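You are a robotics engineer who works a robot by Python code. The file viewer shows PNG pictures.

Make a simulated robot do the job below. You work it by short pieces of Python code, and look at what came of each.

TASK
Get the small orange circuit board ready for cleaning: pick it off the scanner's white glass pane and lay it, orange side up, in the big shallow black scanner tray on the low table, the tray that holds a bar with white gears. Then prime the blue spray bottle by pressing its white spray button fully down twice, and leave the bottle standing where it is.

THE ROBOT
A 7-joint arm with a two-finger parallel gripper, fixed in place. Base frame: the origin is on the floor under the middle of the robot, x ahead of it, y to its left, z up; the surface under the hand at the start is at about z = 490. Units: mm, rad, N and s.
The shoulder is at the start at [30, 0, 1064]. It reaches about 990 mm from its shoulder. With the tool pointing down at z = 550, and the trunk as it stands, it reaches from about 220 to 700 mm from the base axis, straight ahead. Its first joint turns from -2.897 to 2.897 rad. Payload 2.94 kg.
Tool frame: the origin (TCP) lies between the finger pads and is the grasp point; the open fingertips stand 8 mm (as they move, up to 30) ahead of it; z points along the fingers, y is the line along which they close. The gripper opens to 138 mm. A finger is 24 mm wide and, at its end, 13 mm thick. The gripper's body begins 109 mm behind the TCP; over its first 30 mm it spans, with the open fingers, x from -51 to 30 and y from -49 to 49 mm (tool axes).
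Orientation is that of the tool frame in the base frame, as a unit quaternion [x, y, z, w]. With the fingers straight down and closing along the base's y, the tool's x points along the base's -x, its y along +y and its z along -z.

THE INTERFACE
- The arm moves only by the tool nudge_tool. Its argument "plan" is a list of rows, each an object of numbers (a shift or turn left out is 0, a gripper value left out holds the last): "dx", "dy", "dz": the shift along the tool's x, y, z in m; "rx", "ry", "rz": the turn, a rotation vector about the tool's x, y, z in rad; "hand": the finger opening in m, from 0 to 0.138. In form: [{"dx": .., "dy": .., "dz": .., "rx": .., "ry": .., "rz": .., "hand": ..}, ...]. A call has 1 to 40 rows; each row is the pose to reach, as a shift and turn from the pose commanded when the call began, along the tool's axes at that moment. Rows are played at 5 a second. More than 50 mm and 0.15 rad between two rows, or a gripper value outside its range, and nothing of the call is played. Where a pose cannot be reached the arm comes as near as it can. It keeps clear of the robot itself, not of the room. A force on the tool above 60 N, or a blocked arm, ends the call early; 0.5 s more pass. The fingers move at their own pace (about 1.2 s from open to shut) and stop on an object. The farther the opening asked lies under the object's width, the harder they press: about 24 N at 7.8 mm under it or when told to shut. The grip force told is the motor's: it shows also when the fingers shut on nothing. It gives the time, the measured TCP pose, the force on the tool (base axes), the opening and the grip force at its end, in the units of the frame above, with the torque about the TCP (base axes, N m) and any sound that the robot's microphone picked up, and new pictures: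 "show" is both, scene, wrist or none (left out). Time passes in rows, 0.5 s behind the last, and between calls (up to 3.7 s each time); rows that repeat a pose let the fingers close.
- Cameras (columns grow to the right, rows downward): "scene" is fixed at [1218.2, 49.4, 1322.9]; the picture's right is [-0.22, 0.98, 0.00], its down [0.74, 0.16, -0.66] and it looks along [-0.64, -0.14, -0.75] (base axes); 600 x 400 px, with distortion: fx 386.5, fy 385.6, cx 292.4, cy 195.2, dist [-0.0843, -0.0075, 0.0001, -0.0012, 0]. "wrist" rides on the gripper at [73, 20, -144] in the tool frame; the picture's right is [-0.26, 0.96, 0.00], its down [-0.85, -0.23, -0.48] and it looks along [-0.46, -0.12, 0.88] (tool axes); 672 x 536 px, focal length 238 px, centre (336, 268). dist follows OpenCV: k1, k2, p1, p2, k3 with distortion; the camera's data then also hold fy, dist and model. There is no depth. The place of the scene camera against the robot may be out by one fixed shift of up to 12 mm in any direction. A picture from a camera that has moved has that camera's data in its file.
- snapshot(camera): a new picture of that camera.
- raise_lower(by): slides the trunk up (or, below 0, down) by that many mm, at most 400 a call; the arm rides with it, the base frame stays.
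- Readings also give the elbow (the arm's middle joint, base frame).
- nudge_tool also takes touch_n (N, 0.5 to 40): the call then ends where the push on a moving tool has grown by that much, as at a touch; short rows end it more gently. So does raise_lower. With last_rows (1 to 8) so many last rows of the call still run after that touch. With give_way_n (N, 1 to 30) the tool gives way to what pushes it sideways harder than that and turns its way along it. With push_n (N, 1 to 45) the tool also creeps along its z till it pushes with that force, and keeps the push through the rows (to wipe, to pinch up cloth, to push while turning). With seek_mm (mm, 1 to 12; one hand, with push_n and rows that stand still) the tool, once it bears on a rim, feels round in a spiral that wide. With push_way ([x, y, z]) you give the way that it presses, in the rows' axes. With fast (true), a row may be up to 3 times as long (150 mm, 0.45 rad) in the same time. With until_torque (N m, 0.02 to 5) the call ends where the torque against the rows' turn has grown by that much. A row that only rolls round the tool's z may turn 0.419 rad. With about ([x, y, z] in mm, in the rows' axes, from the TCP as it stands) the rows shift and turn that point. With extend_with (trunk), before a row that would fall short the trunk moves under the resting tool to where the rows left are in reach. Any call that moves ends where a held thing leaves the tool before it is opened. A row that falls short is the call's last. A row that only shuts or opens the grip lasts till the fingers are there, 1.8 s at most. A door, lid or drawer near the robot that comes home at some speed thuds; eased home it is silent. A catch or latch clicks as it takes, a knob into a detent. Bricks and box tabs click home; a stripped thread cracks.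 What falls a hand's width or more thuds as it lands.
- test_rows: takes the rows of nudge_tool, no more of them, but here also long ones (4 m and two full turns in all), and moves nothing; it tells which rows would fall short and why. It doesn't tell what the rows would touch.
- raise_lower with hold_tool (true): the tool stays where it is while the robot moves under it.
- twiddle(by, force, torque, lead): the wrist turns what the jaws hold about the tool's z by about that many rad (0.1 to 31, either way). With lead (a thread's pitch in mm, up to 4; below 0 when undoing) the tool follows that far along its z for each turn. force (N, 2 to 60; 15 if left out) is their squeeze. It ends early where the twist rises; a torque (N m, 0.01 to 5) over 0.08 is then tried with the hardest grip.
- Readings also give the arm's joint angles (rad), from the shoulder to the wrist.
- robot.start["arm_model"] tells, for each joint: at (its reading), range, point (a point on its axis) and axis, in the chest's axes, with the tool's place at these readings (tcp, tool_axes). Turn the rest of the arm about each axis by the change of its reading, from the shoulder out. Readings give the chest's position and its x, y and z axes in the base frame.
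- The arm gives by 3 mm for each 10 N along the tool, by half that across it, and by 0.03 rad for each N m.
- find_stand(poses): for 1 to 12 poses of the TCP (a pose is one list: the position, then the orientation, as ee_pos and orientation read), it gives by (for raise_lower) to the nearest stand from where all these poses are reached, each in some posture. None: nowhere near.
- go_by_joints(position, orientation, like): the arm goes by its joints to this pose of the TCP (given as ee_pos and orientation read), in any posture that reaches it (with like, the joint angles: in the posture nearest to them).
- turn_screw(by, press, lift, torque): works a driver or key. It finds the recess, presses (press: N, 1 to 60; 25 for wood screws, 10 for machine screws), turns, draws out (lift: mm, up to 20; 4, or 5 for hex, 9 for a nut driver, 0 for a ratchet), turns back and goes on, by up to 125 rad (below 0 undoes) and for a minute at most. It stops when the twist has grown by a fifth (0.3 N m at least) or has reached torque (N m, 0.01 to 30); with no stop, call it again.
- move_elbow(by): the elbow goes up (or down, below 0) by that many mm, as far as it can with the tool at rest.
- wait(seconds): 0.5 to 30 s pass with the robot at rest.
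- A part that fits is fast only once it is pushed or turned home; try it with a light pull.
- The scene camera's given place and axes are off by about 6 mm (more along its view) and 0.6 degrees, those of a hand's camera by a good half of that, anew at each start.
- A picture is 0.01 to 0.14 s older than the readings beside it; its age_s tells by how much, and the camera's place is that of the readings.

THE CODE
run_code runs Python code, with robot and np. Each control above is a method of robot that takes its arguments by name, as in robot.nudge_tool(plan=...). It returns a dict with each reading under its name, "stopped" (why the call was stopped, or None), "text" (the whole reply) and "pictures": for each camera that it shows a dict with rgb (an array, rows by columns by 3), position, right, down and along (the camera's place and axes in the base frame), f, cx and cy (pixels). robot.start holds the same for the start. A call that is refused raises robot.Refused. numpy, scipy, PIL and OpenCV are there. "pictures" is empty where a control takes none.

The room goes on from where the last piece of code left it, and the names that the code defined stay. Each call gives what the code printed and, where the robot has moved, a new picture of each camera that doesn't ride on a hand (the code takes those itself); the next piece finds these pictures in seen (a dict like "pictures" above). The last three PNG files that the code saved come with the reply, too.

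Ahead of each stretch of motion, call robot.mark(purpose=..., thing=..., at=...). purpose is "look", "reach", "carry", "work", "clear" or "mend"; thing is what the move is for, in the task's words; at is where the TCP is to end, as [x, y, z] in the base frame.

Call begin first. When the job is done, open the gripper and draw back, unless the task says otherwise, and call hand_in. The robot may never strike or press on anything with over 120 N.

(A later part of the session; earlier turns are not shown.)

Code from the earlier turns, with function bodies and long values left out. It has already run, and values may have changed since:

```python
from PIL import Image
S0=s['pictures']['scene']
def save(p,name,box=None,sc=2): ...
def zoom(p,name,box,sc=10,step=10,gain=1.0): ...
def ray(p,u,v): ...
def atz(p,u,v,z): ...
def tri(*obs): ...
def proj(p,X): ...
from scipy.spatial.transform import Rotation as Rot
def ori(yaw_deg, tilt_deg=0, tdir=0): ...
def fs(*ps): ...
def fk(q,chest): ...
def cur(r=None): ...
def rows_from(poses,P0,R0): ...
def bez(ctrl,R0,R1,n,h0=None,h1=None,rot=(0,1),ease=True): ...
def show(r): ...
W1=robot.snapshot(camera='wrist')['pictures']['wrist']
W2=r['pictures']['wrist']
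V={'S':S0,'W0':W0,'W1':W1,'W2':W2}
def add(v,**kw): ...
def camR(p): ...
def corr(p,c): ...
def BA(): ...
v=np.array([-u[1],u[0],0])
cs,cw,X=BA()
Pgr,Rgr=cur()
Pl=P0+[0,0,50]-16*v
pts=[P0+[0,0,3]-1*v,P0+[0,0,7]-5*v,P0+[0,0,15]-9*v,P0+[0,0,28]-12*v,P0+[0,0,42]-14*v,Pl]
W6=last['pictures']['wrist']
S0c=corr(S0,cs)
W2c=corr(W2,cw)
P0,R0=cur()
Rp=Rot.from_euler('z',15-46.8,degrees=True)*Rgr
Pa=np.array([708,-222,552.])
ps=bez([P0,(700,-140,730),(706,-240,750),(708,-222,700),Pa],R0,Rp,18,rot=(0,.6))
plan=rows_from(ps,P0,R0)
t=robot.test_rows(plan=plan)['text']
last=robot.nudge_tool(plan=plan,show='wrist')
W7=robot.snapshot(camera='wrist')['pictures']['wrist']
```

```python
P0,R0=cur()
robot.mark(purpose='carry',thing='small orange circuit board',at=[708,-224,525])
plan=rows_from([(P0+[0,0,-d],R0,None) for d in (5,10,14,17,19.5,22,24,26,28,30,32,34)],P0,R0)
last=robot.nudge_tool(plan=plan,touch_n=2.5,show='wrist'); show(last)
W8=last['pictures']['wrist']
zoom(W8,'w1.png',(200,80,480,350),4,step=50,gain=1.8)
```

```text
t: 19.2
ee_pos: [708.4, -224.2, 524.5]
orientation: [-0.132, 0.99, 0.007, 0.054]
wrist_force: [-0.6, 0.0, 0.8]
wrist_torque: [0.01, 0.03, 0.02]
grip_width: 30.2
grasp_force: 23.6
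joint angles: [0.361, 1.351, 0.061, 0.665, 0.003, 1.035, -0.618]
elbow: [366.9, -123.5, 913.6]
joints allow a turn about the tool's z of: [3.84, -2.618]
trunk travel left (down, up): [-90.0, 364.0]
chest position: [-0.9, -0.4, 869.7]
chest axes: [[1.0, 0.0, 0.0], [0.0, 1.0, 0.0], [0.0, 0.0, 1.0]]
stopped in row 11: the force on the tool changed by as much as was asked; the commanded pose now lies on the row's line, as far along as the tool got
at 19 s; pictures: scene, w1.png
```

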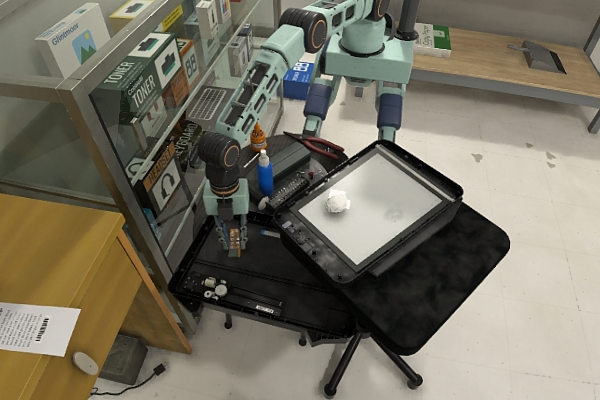

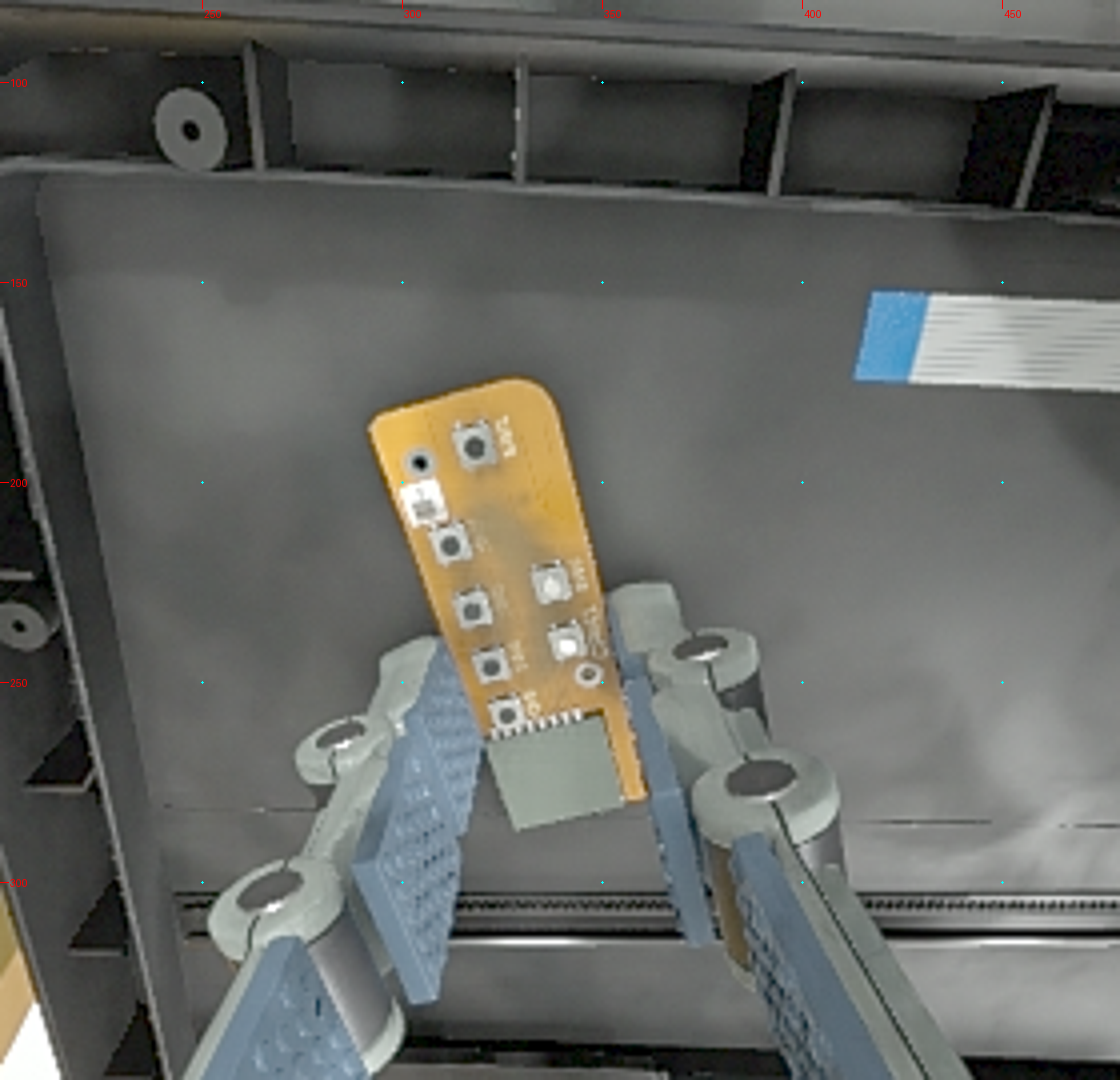

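```python
P0,R0=cur()
robot.mark(purpose='clear',thing='small orange circuit board',at=[float(x) for x in P0+[0,0,60]])
plan=rows_from([(P0+[0,0,0.5],R0,44),(P0+[0,0,1],R0,44),(P0+[0,0,8],R0,44),(P0+[0,0,22],R0,44),(P0+[0,0,42],R0,44),(P0+[0,0,60],R0,44)],P0,R0)
last=robot.nudge_tool(plan=plan,show='wrist'); show(last)
W9=last['pictures']['wrist']
zoom(W9,'w1.png',(200,80,480,350),3,step=50,gain=1.8)
assert last['stopped'] is None and last['grip_width']>40
P0,R0=cur()
Rb=ori(0); Ph=np.array([507,-200,715.])
ps=bez([P0,(700,-224,740),(640,-215,765),(520,-202,760),Ph],R0,Rb,14,44,0)
print(np.array([p[0] for p in ps]).round())
plan=rows_from(ps,P0,R0)
t=robot.test_rows(plan=plan)['text'];print(t);assert 'every row' in t
robot.mark(purpose='reach',thing='white spray button of the blue spray bottle',at=[507,-200,715])
last=robot.nudge_tool(plan=plan,show='wrist'); show(last)
W10=robot.snapshot(camera='wrist')['pictures']['wrist']
zoom(W10,'w2.png',(0,0,672,440),2,step=50,gain=1.3)
zoom(W10,'w3.png',(280,150,390,280),8)
```

```text
t: 21.1
ee_pos: [708.7, -225.5, 584.5]
orientation: [-0.132, 0.99, 0.007, 0.054]
wrist_force: [-0.4, 0.7, -0.4]
wrist_torque: [0.01, 0.01, 0.03]
grip_width: 44.3
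grasp_force: 0.0
joint angles: [0.365, 1.241, 0.063, 0.714, 0.003, 1.096, -0.614]
elbow: [359.1, -120.3, 951.0]
joints allow a turn about the tool's z of: [3.84, -2.618]
trunk travel left (down, up): [-90.0, 364.0]
chest position: [-0.8, -0.4, 869.8]
chest axes: [[1.0, 0.0, -0.0001], [0.0, 1.0, 0.0], [0.0001, 0.0, 1.0]]
[[ 708. -225.  594.]
 [ 707. -225.  609.]
 [ 704. -225.  630.]
 [ 699. -224.  654.]
 [ 690. -223.  680.]
 [ 674. -221.  707.]
 [ 651. -218.  729.]
 [ 623. -214.  743.]
 [ 593. -210.  748.]
 [ 565. -207.  748.]
 [ 541. -204.  742.]
 [ 522. -202.  734.]
 [ 511. -201.  724.]
 [ 507. -200.  715.]]
every row is in reach
t: 24.4
ee_pos: [504.7, -198.4, 713.8]
orientation: [0.0, 1.0, -0.001, 0.001]
wrist_force: [-1.1, -0.5, -0.1]
wrist_torque: [-0.01, -0.01, -0.01]
grip_width: 0.1
grasp_force: 19.0
joint angles: [0.379, 0.527, -0.019, 1.669, 0.01, 0.944, -0.401]
elbow: [225.9, -78.4, 1161.9]
joints allow a turn about the tool's z of: [4.189, -3.316]
trunk travel left (down, up): [-90.0, 364.0]
chest position: [-0.9, -0.4, 869.8]
chest axes: [[1.0, 0.0, 0.0001], [0.0, 1.0, 0.0], [-0.0001, 0.0, 1.0]]
at 24 s; pictures: scene, w1.png, w2.png, w3.png
```

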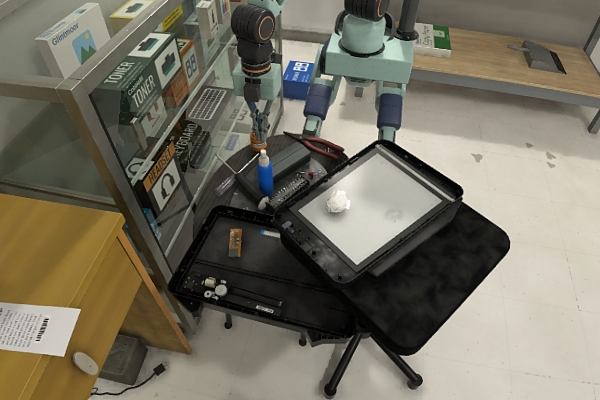

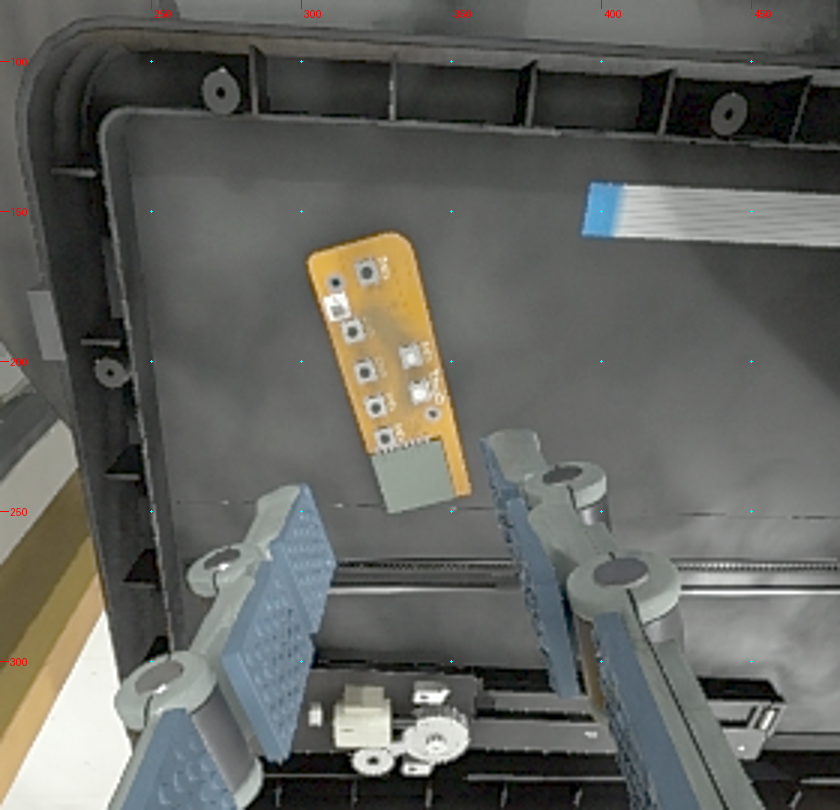

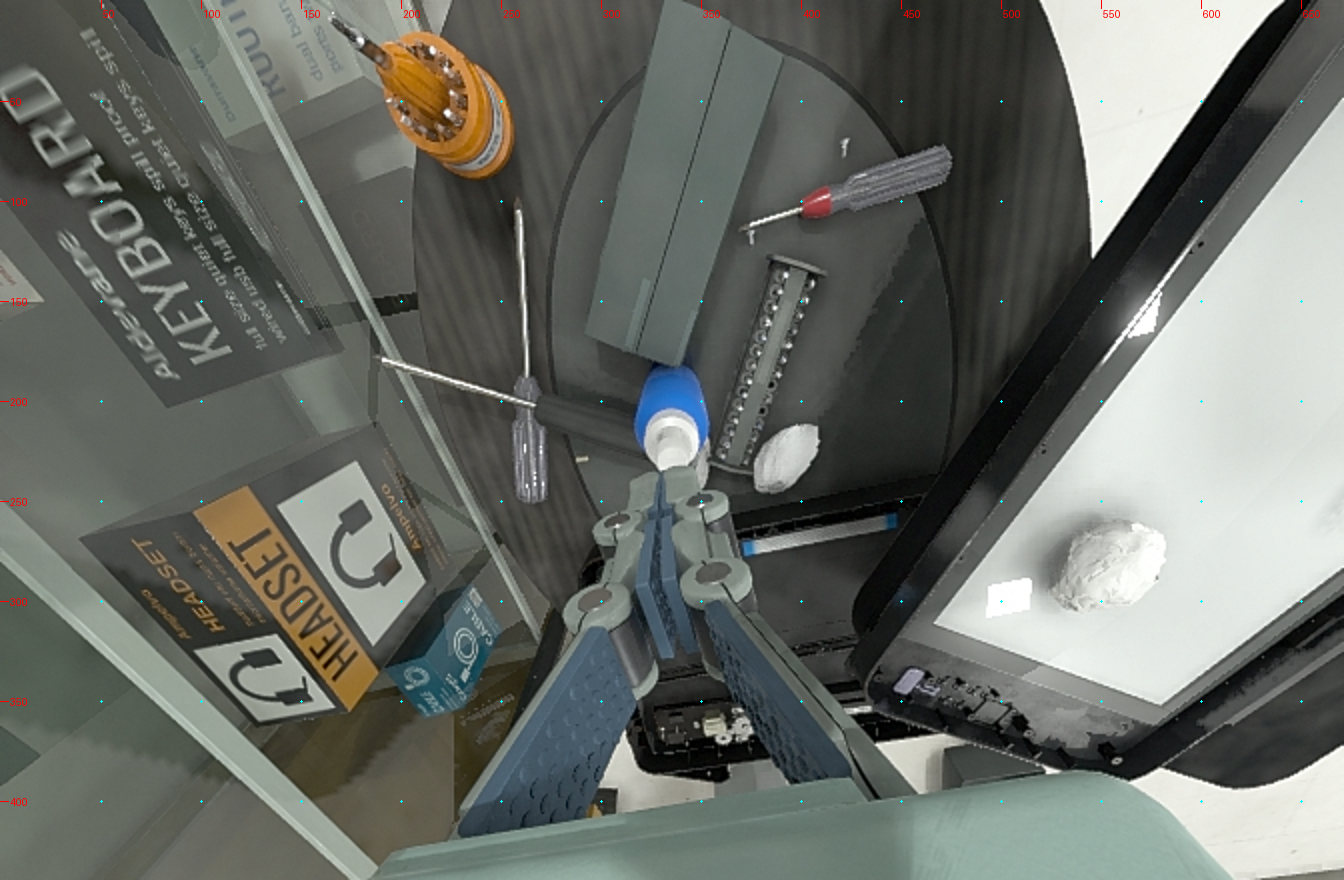

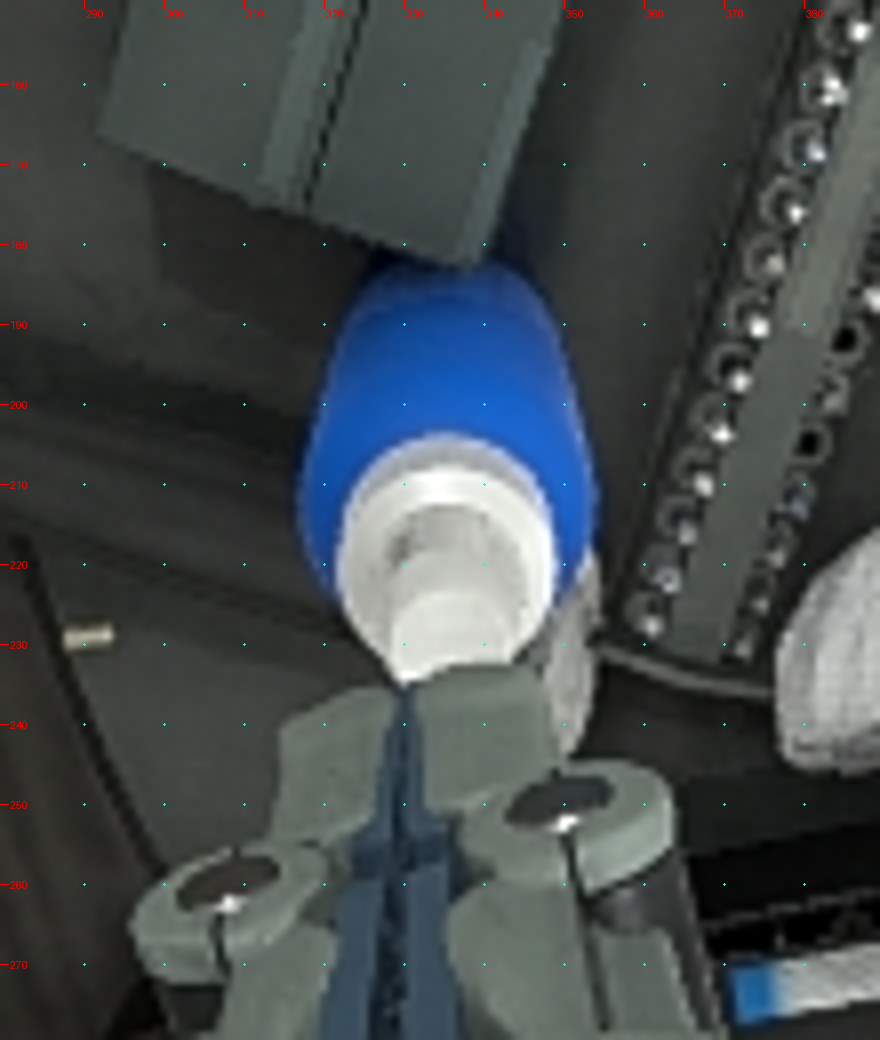

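```python
V['W10']=W10
add('W10',button=(335.6,230),lilac=(454.3,340.5),blue=(373.5,273.5),paneA=(465.5,312),paneB=(580,353))
cs,cw,X=BA(); print(X['button'].round(1))
P0,R0=cur()
W10c=corr(W10,cw);S0c=corr(S0,cs)
print('tip pred',proj(W10c,P0+R0.apply([11,0,29])).round(1),'scene',proj(S0c,P0+R0.apply([-11,0,29])).round(1),proj(S0c,X['button']).round(1),proj(W10c,X['button']).round(1))
print(atz(W10c,335.6,230,646).round(1),atz(W10,335.6,230,646).round(1),'tip raw',proj(W10,P0+R0.apply([11,0,29])).round(1))
S10=dict(seen['scene']);S10['rgb']=np.mean([robot.snapshot(camera='scene')['pictures']['scene']['rgb'].astype(float) for i in range(4)],0)
zoom(S10,'s.png',(235,105,295,200),11,gain=1.4)
```

```text
cs [ 4.3920e-01 -4.3775e+00 -3.0314e+00  3.2000e-03 -9.3000e-03 -1.4100e-02] cw [-1.1444e+00  3.6310e+00 -3.9650e-01  1.8000e-03  9.1000e-03 -6.9000e-03] tip 24.2 rms 0.98 [-0.9  0.1 -2.   0.7 -0.7  0.7 -0.7  0.8]
[ 506.3 -196.9  650. ]
tip pred [329.4 230.7] scene [260.7 142.8] [263.1 150.7] [335.4 230.2]
[ 507.5 -197.1  646. ] [ 504.2 -196.8  646. ] tip raw [329.8 235. ]
at 24 s; pictures: s.png
```

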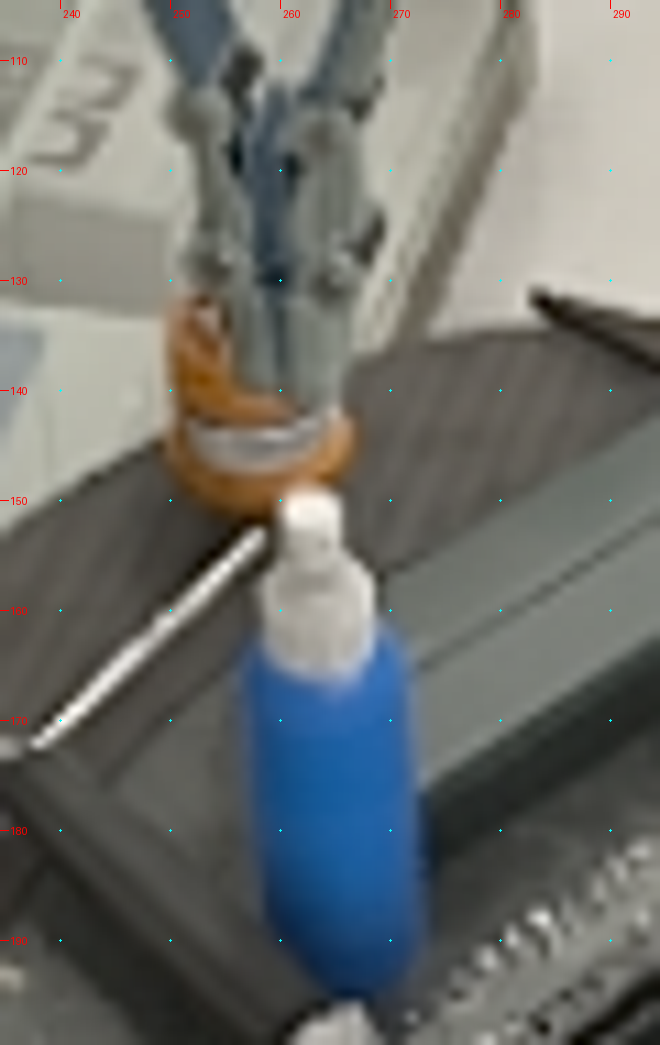

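```python
P0,R0=cur()
B=np.array([505.5,-197.,0])
# rows count from the commanded pose
Pc0,Rc0=Ph,Rb
robot.mark(purpose='reach',thing='white spray button of the blue spray bottle',at=[505.5,-197,678])
off=B[:2]-P0[:2]
print(off)
zs=[708,702,696,690,686,683,681,679,677,675,673,671]
plan=rows_from([(np.r_[P0[:2]+off*min(1,(i+1)/3),z],Rb,None) for i,z in enumerate(zs)],P0,Rb)
last=robot.nudge_tool(plan=plan,touch_n=2.5,show='wrist'); show(last)
W11=last['pictures']['wrist'];Pt,_=cur()
zoom(W11,'w3.png',(280,160,390,290),8)
S11=robot.snapshot(camera='scene')['pictures']['scene']
zoom(S11,'s.png',(235,115,295,200),11,gain=1.4)
```

```text
[0.8 1.4]
t: 27.8
ee_pos: [508.2, -197.5, 671.9]
orientation: [0.0, 1.0, -0.001, 0.0]
wrist_force: [-0.3, 0.1, 0.2]
wrist_torque: [0.03, 0.01, -0.03]
grip_width: 0.1
grasp_force: 17.7
joint angles: [0.377, 0.595, -0.017, 1.693, 0.012, 0.852, -0.401]
elbow: [244.8, -86.7, 1148.5]
joints allow a turn about the tool's z of: [4.189, -3.316]
trunk travel left (down, up): [-90.0, 364.0]
chest position: [-0.9, -0.4, 869.8]
chest axes: [[1.0, 0.0, 0.0], [0.0, 1.0, 0.0], [0.0, 0.0, 1.0]]
stopped in row 12: the force on the tool changed by as much as was asked; the commanded pose now lies on the row's line, as far along as the tool got
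at 28 s; pictures: scene, w3.png, s.png
```

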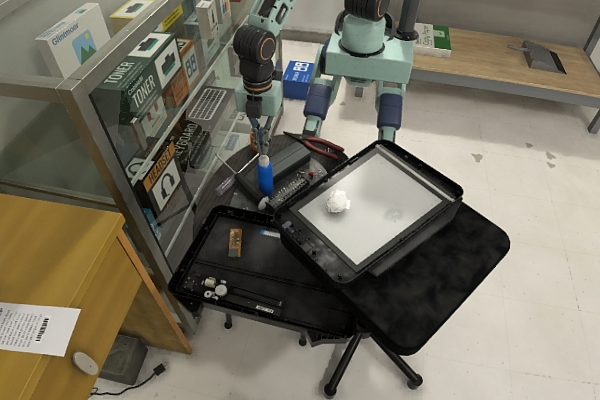

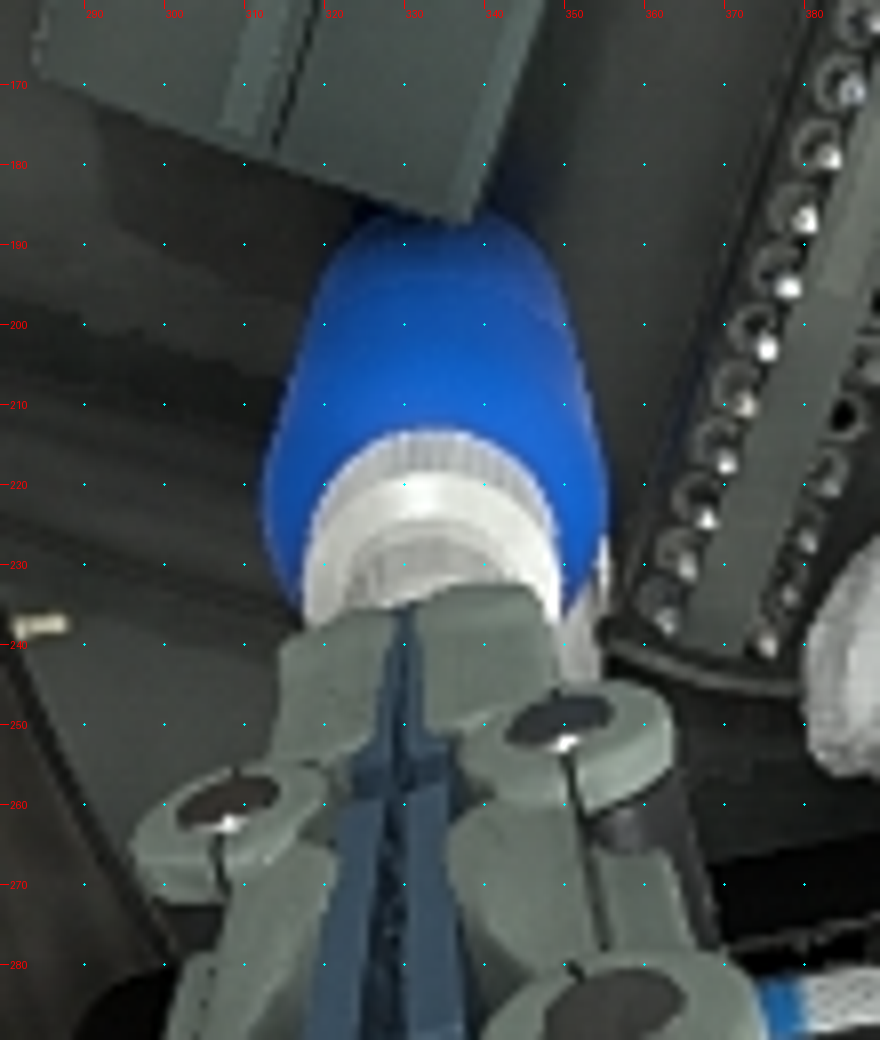

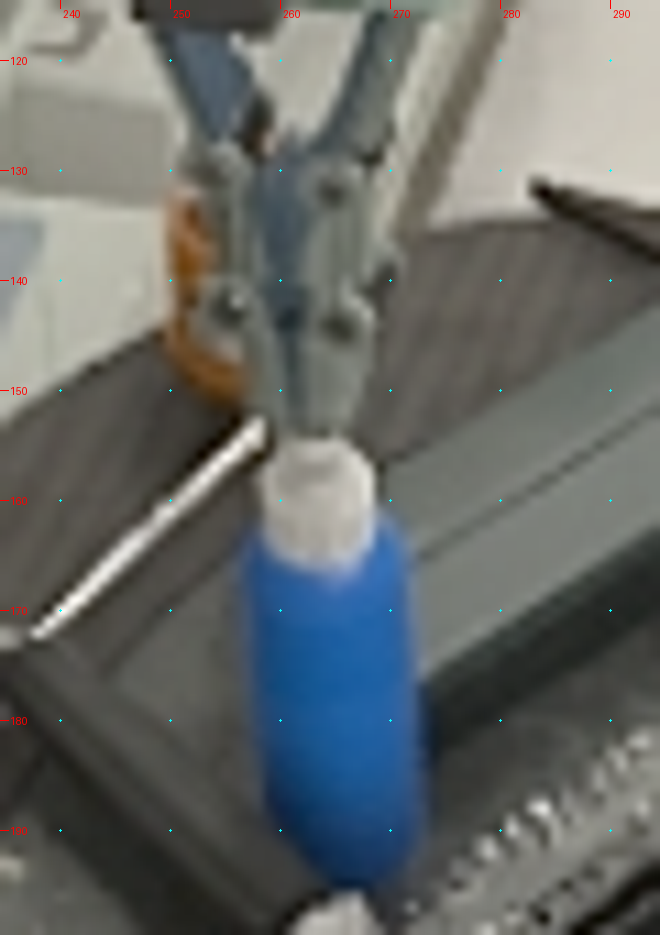

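```python
robot.mark(purpose='work',thing='white spray button of the blue spray bottle',at=[508,-197.5,664])
last=robot.nudge_tool(plan=[{'dz':d/1000} for d in (2,4,6,8,9.5)],show='wrist'); show(last)
zoom(last['pictures']['wrist'],'w3.png',(280,160,390,290),6)
```

```text
t: 29.1
ee_pos: [508.5, -195.9, 667.5]
orientation: [0.0, 1.0, -0.002, 0.002]
wrist_force: [0.0, 0.6, 10.6]
wrist_torque: [0.0, 0.02, 0.02]
grip_width: 0.1
grasp_force: 18.5
joint angles: [0.377, 0.602, -0.017, 1.698, 0.012, 0.838, -0.401]
elbow: [245.9, -83.7, 1145.8]
joints allow a turn about the tool's z of: [4.189, -3.316]
trunk travel left (down, up): [-90.0, 364.0]
chest position: [-0.4, 1.0, 868.7]
chest axes: [[1.0, 0.0, 0.001], [0.0, 1.0, -0.0004], [-0.001, 0.0004, 1.0]]
heard: click
at 29 s; pictures: scene, w3.png
```

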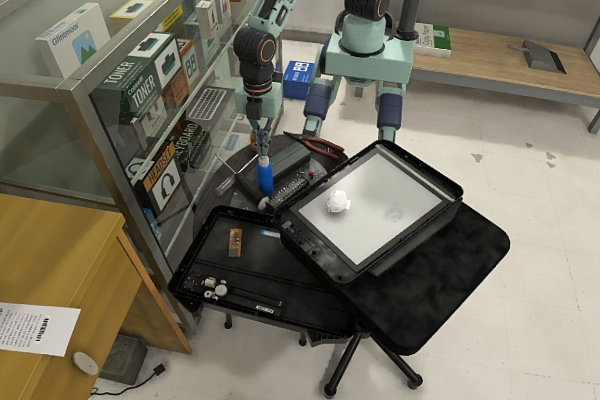

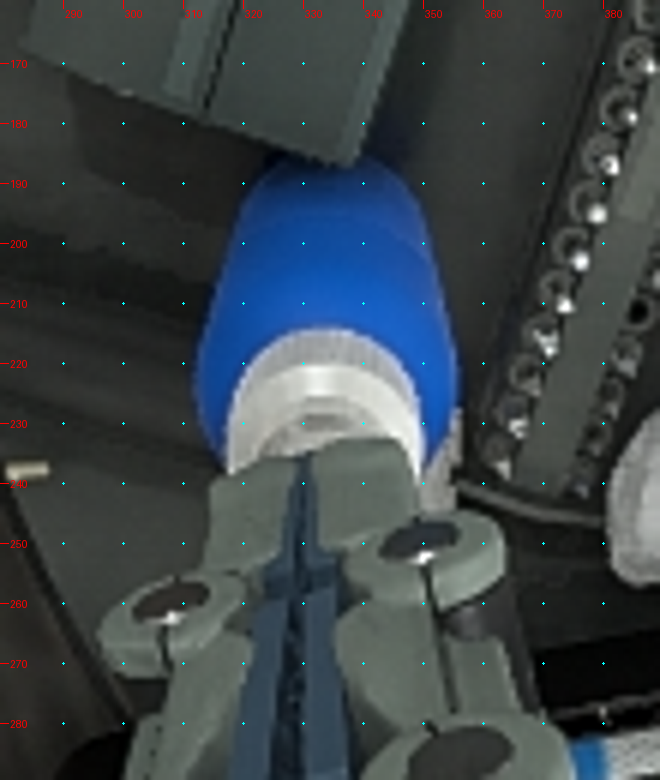

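```python
last=robot.nudge_tool(plan=[{'dz':d/1000} for d in (1.5,3)],show='wrist'); show(last)
zoom(last['pictures']['wrist'],'w3.png',(280,160,390,290),6)
```

```text
t: 29.8
ee_pos: [508.3, -195.7, 667.4]
orientation: [0.0, 1.0, -0.002, 0.004]
wrist_force: [-0.1, 0.7, 16.3]
wrist_torque: [-0.01, 0.07, -0.01]
grip_width: 0.1
grasp_force: 17.7
joint angles: [0.377, 0.602, -0.017, 1.7, 0.012, 0.833, -0.401]
elbow: [245.9, -83.7, 1145.8]
joints allow a turn about the tool's z of: [4.189, -3.316]
trunk travel left (down, up): [-90.0, 364.0]
chest position: [-0.6, 1.1, 868.7]
chest axes: [[1.0, 0.0, 0.0014], [0.0, 1.0, -0.0006], [-0.0014, 0.0006, 1.0]]
at 30 s; pictures: scene, w3.png
```

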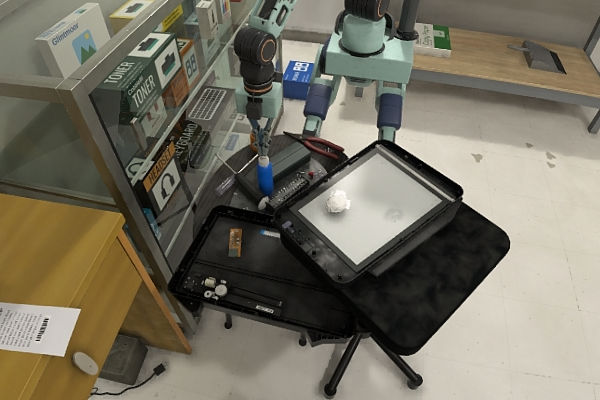

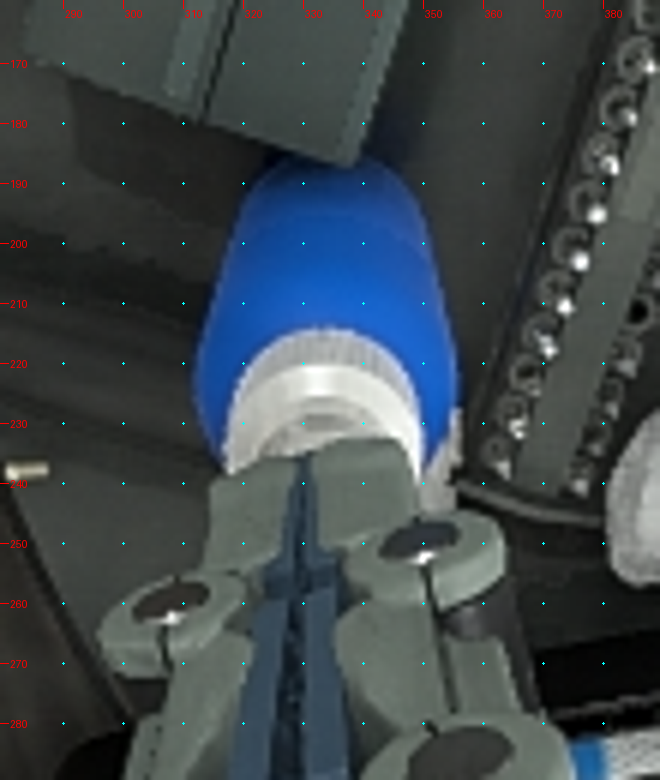

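```python
robot.mark(purpose='work',thing='white spray button of the blue spray bottle',at=[508,-197,683])
last=robot.nudge_tool(plan=[{'dz':-d/1000} for d in (4,9,14,19,23.5)],show='both'); show(last)
zoom(last['pictures']['wrist'],'w3.png',(280,160,390,290),6)
zoom(last['pictures']['scene'],'s.png',(235,115,295,200),9,gain=1.4)
```

```text
t: 31.2
ee_pos: [507.9, -196.4, 684.7]
orientation: [-0.001, 1.0, -0.001, 0.0]
wrist_force: [-0.9, -0.2, 0.7]
wrist_torque: [0.01, 0.04, -0.01]
grip_width: 0.1
grasp_force: 19.2
joint angles: [0.377, 0.574, -0.019, 1.689, 0.012, 0.876, -0.401]
elbow: [235.7, -85.2, 1151.0]
joints allow a turn about the tool's z of: [4.189, -3.316]
trunk travel left (down, up): [-90.0, 364.0]
chest position: [0.4, 0.2, 869.1]
chest axes: [[1.0, 0.0, 0.0], [0.0, 1.0, 0.0], [0.0, 0.0, 1.0]]
at 31 s; pictures: scene, w3.png, s.png
```

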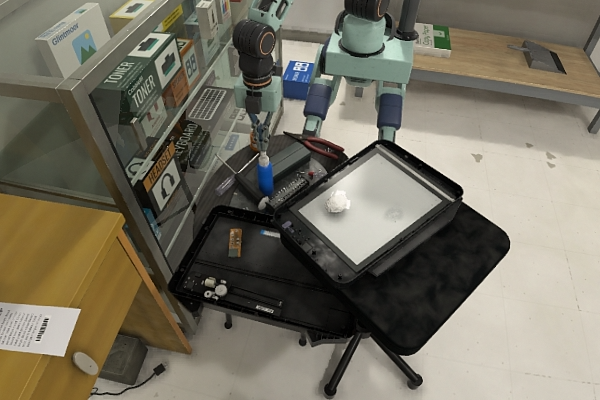

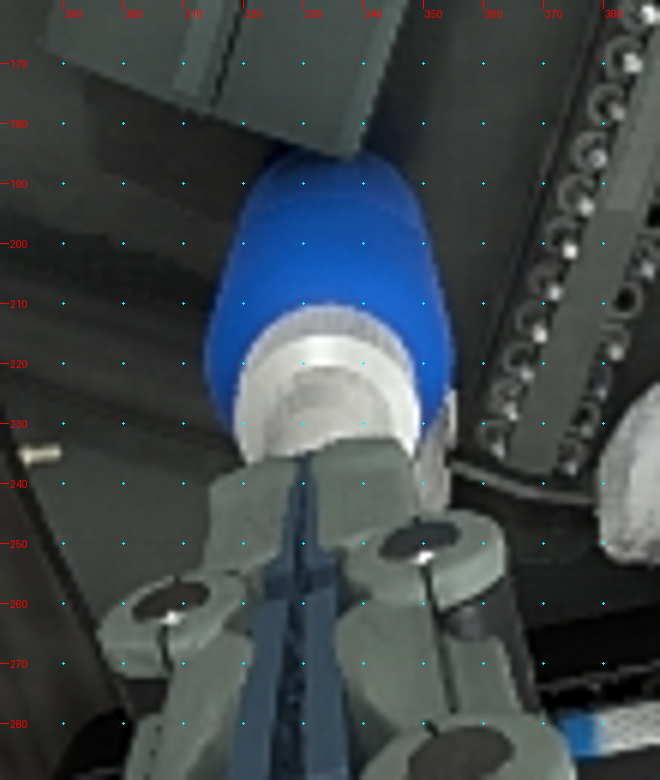

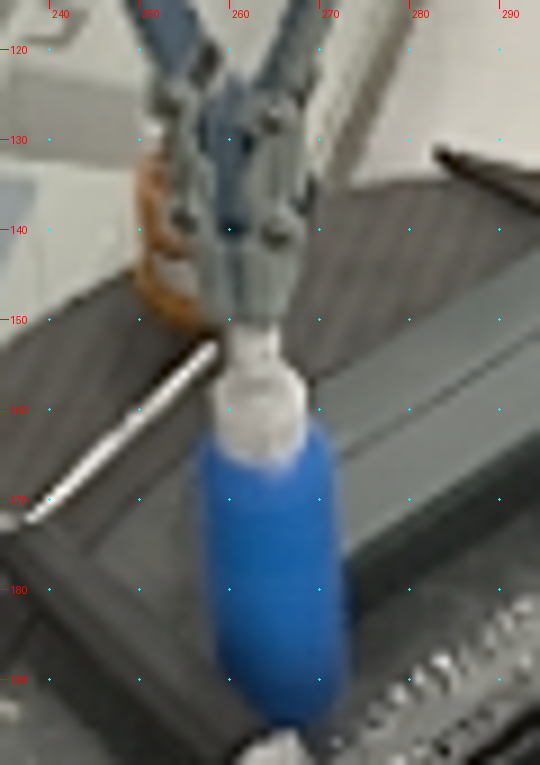

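```python
robot.mark(purpose='work',thing='white spray button of the blue spray bottle',at=[508,-197,667])
last=robot.nudge_tool(plan=[{'dz':d/1000} for d in (4,8,11,14,17,19.5,21.5,23.5)],show='wrist'); show(last)
zoom(last['pictures']['wrist'],'w3.png',(280,160,390,290),6)
```

```text
t: 33.0
ee_pos: [508.9, -196.9, 666.2]
orientation: [0.0, 1.0, -0.002, 0.002]
wrist_force: [-0.8, 1.5, 16.6]
wrist_torque: [0.05, 0.07, 0.0]
grip_width: 0.1
grasp_force: 17.9
joint angles: [0.375, 0.606, -0.019, 1.693, 0.012, 0.838, -0.401]
elbow: [247.8, -83.8, 1149.7]
joints allow a turn about the tool's z of: [4.189, -3.316]
trunk travel left (down, up): [-90.0, 364.0]
chest position: [-0.9, 0.6, 869.5]
chest axes: [[1.0, 0.0, 0.0015], [0.0, 1.0, -0.0006], [-0.0015, 0.0006, 1.0]]
heard: click
at 33 s; pictures: scene, w3.png
```

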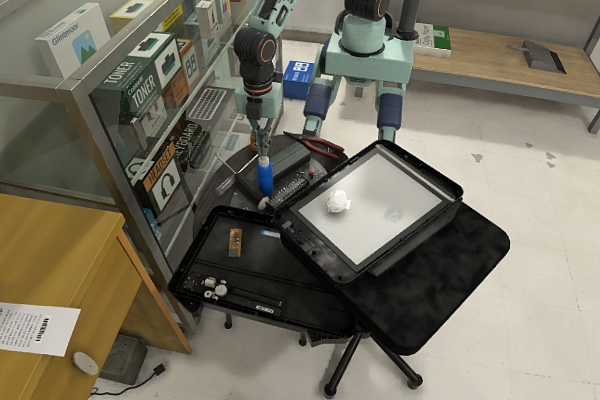

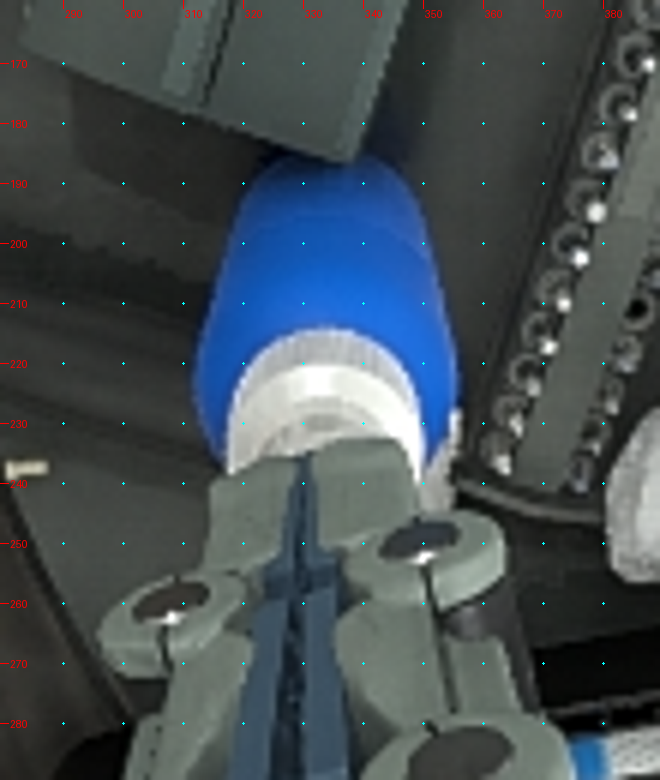

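```python
robot.mark(purpose='clear',thing='blue spray bottle',at=[508,-197,820])
ds=(5,11,19,32,52,78,105,128,145,155,160)
plan=[{'dz':-d/1000,**({'hand':0.138} if d>50 else {})} for d in ds]
last=robot.nudge_tool(plan=plan,show='both'); show(last)
save(last['pictures']['wrist'],'w.png',None,2)
Sf=robot.snapshot(camera='scene')['pictures']['scene']
a=np.hstack([S0['rgb'][105:350,160:400],Sf['rgb'][105:350,160:400]])
Image.fromarray(a.astype(np.uint8)).resize((a.shape[1]*3,a.shape[0]*3),Image.LANCZOS).save('cmp.png')
```

```text
t: 35.6
ee_pos: [506.1, -195.9, 820.4]
orientation: [-0.001, 1.0, -0.001, 0.001]
wrist_force: [-0.7, 0.5, 0.1]
wrist_torque: [0.0, -0.01, -0.02]
grip_width: 138.2
grasp_force: 0.1
joint angles: [0.372, 0.412, -0.023, 1.527, 0.007, 1.199, -0.398]
elbow: [192.1, -66.8, 1185.5]
joints allow a turn about the tool's z of: [4.189, -2.793]
trunk travel left (down, up): [-90.0, 364.0]
chest position: [-1.2, -0.6, 869.8]
chest axes: [[1.0, 0.0, 0.0], [0.0, 1.0, 0.0], [0.0, 0.0, 1.0]]
at 36 s; pictures: scene, w.png, cmp.png
```

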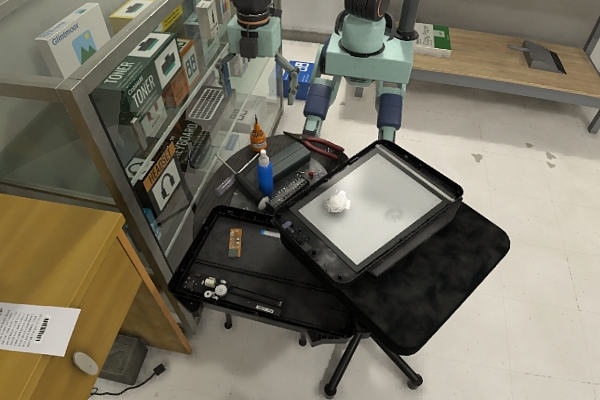

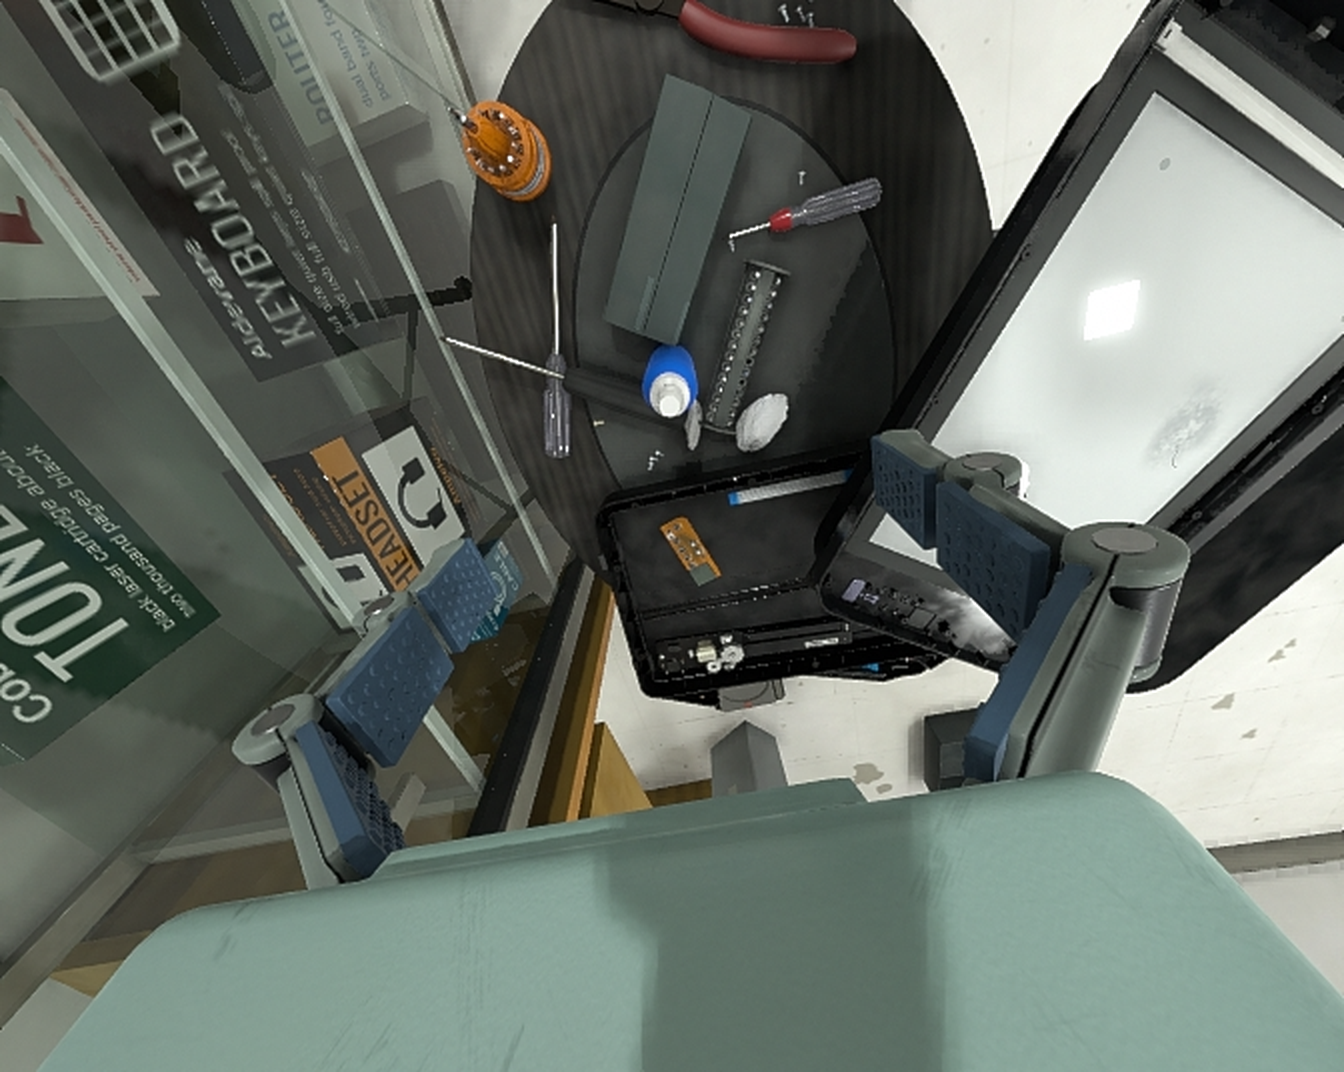

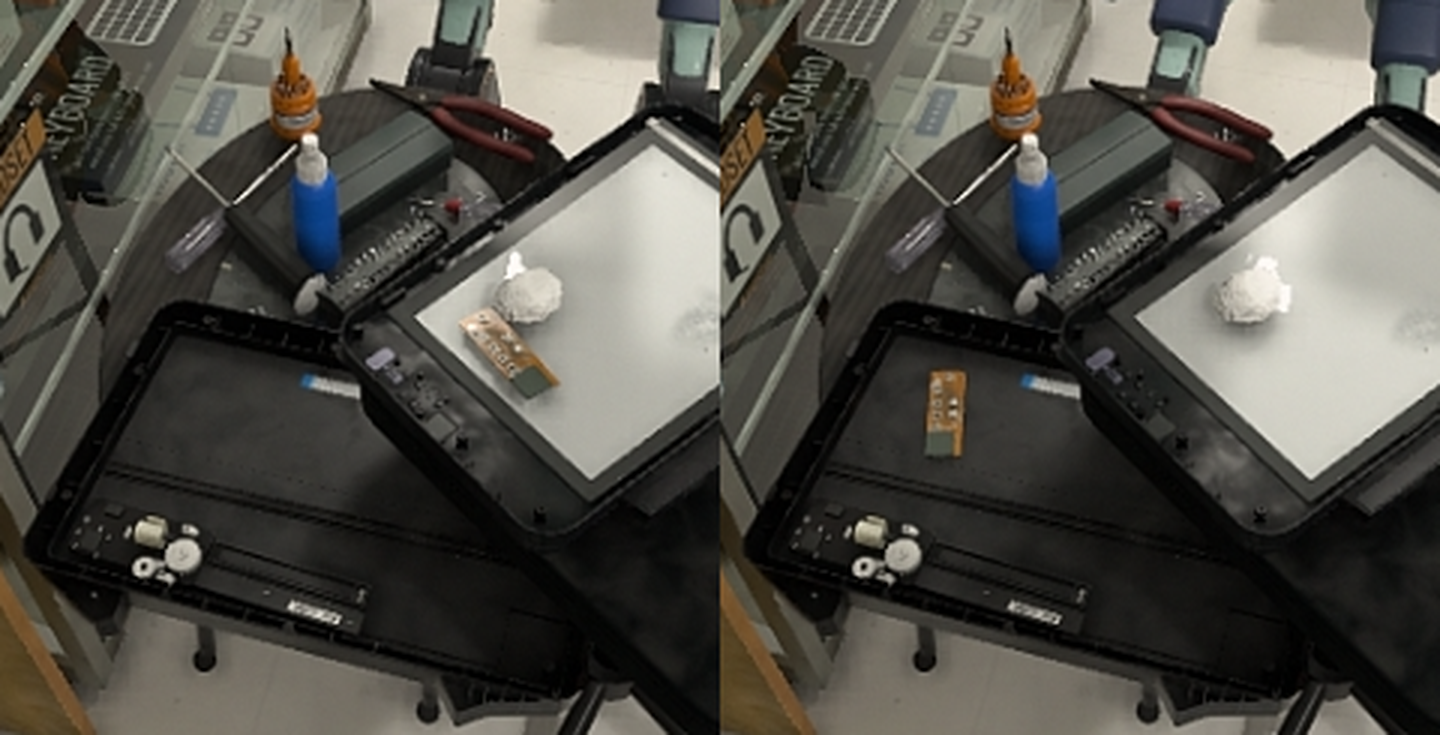

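Request:
hand_in()

```text
Handed in.
```

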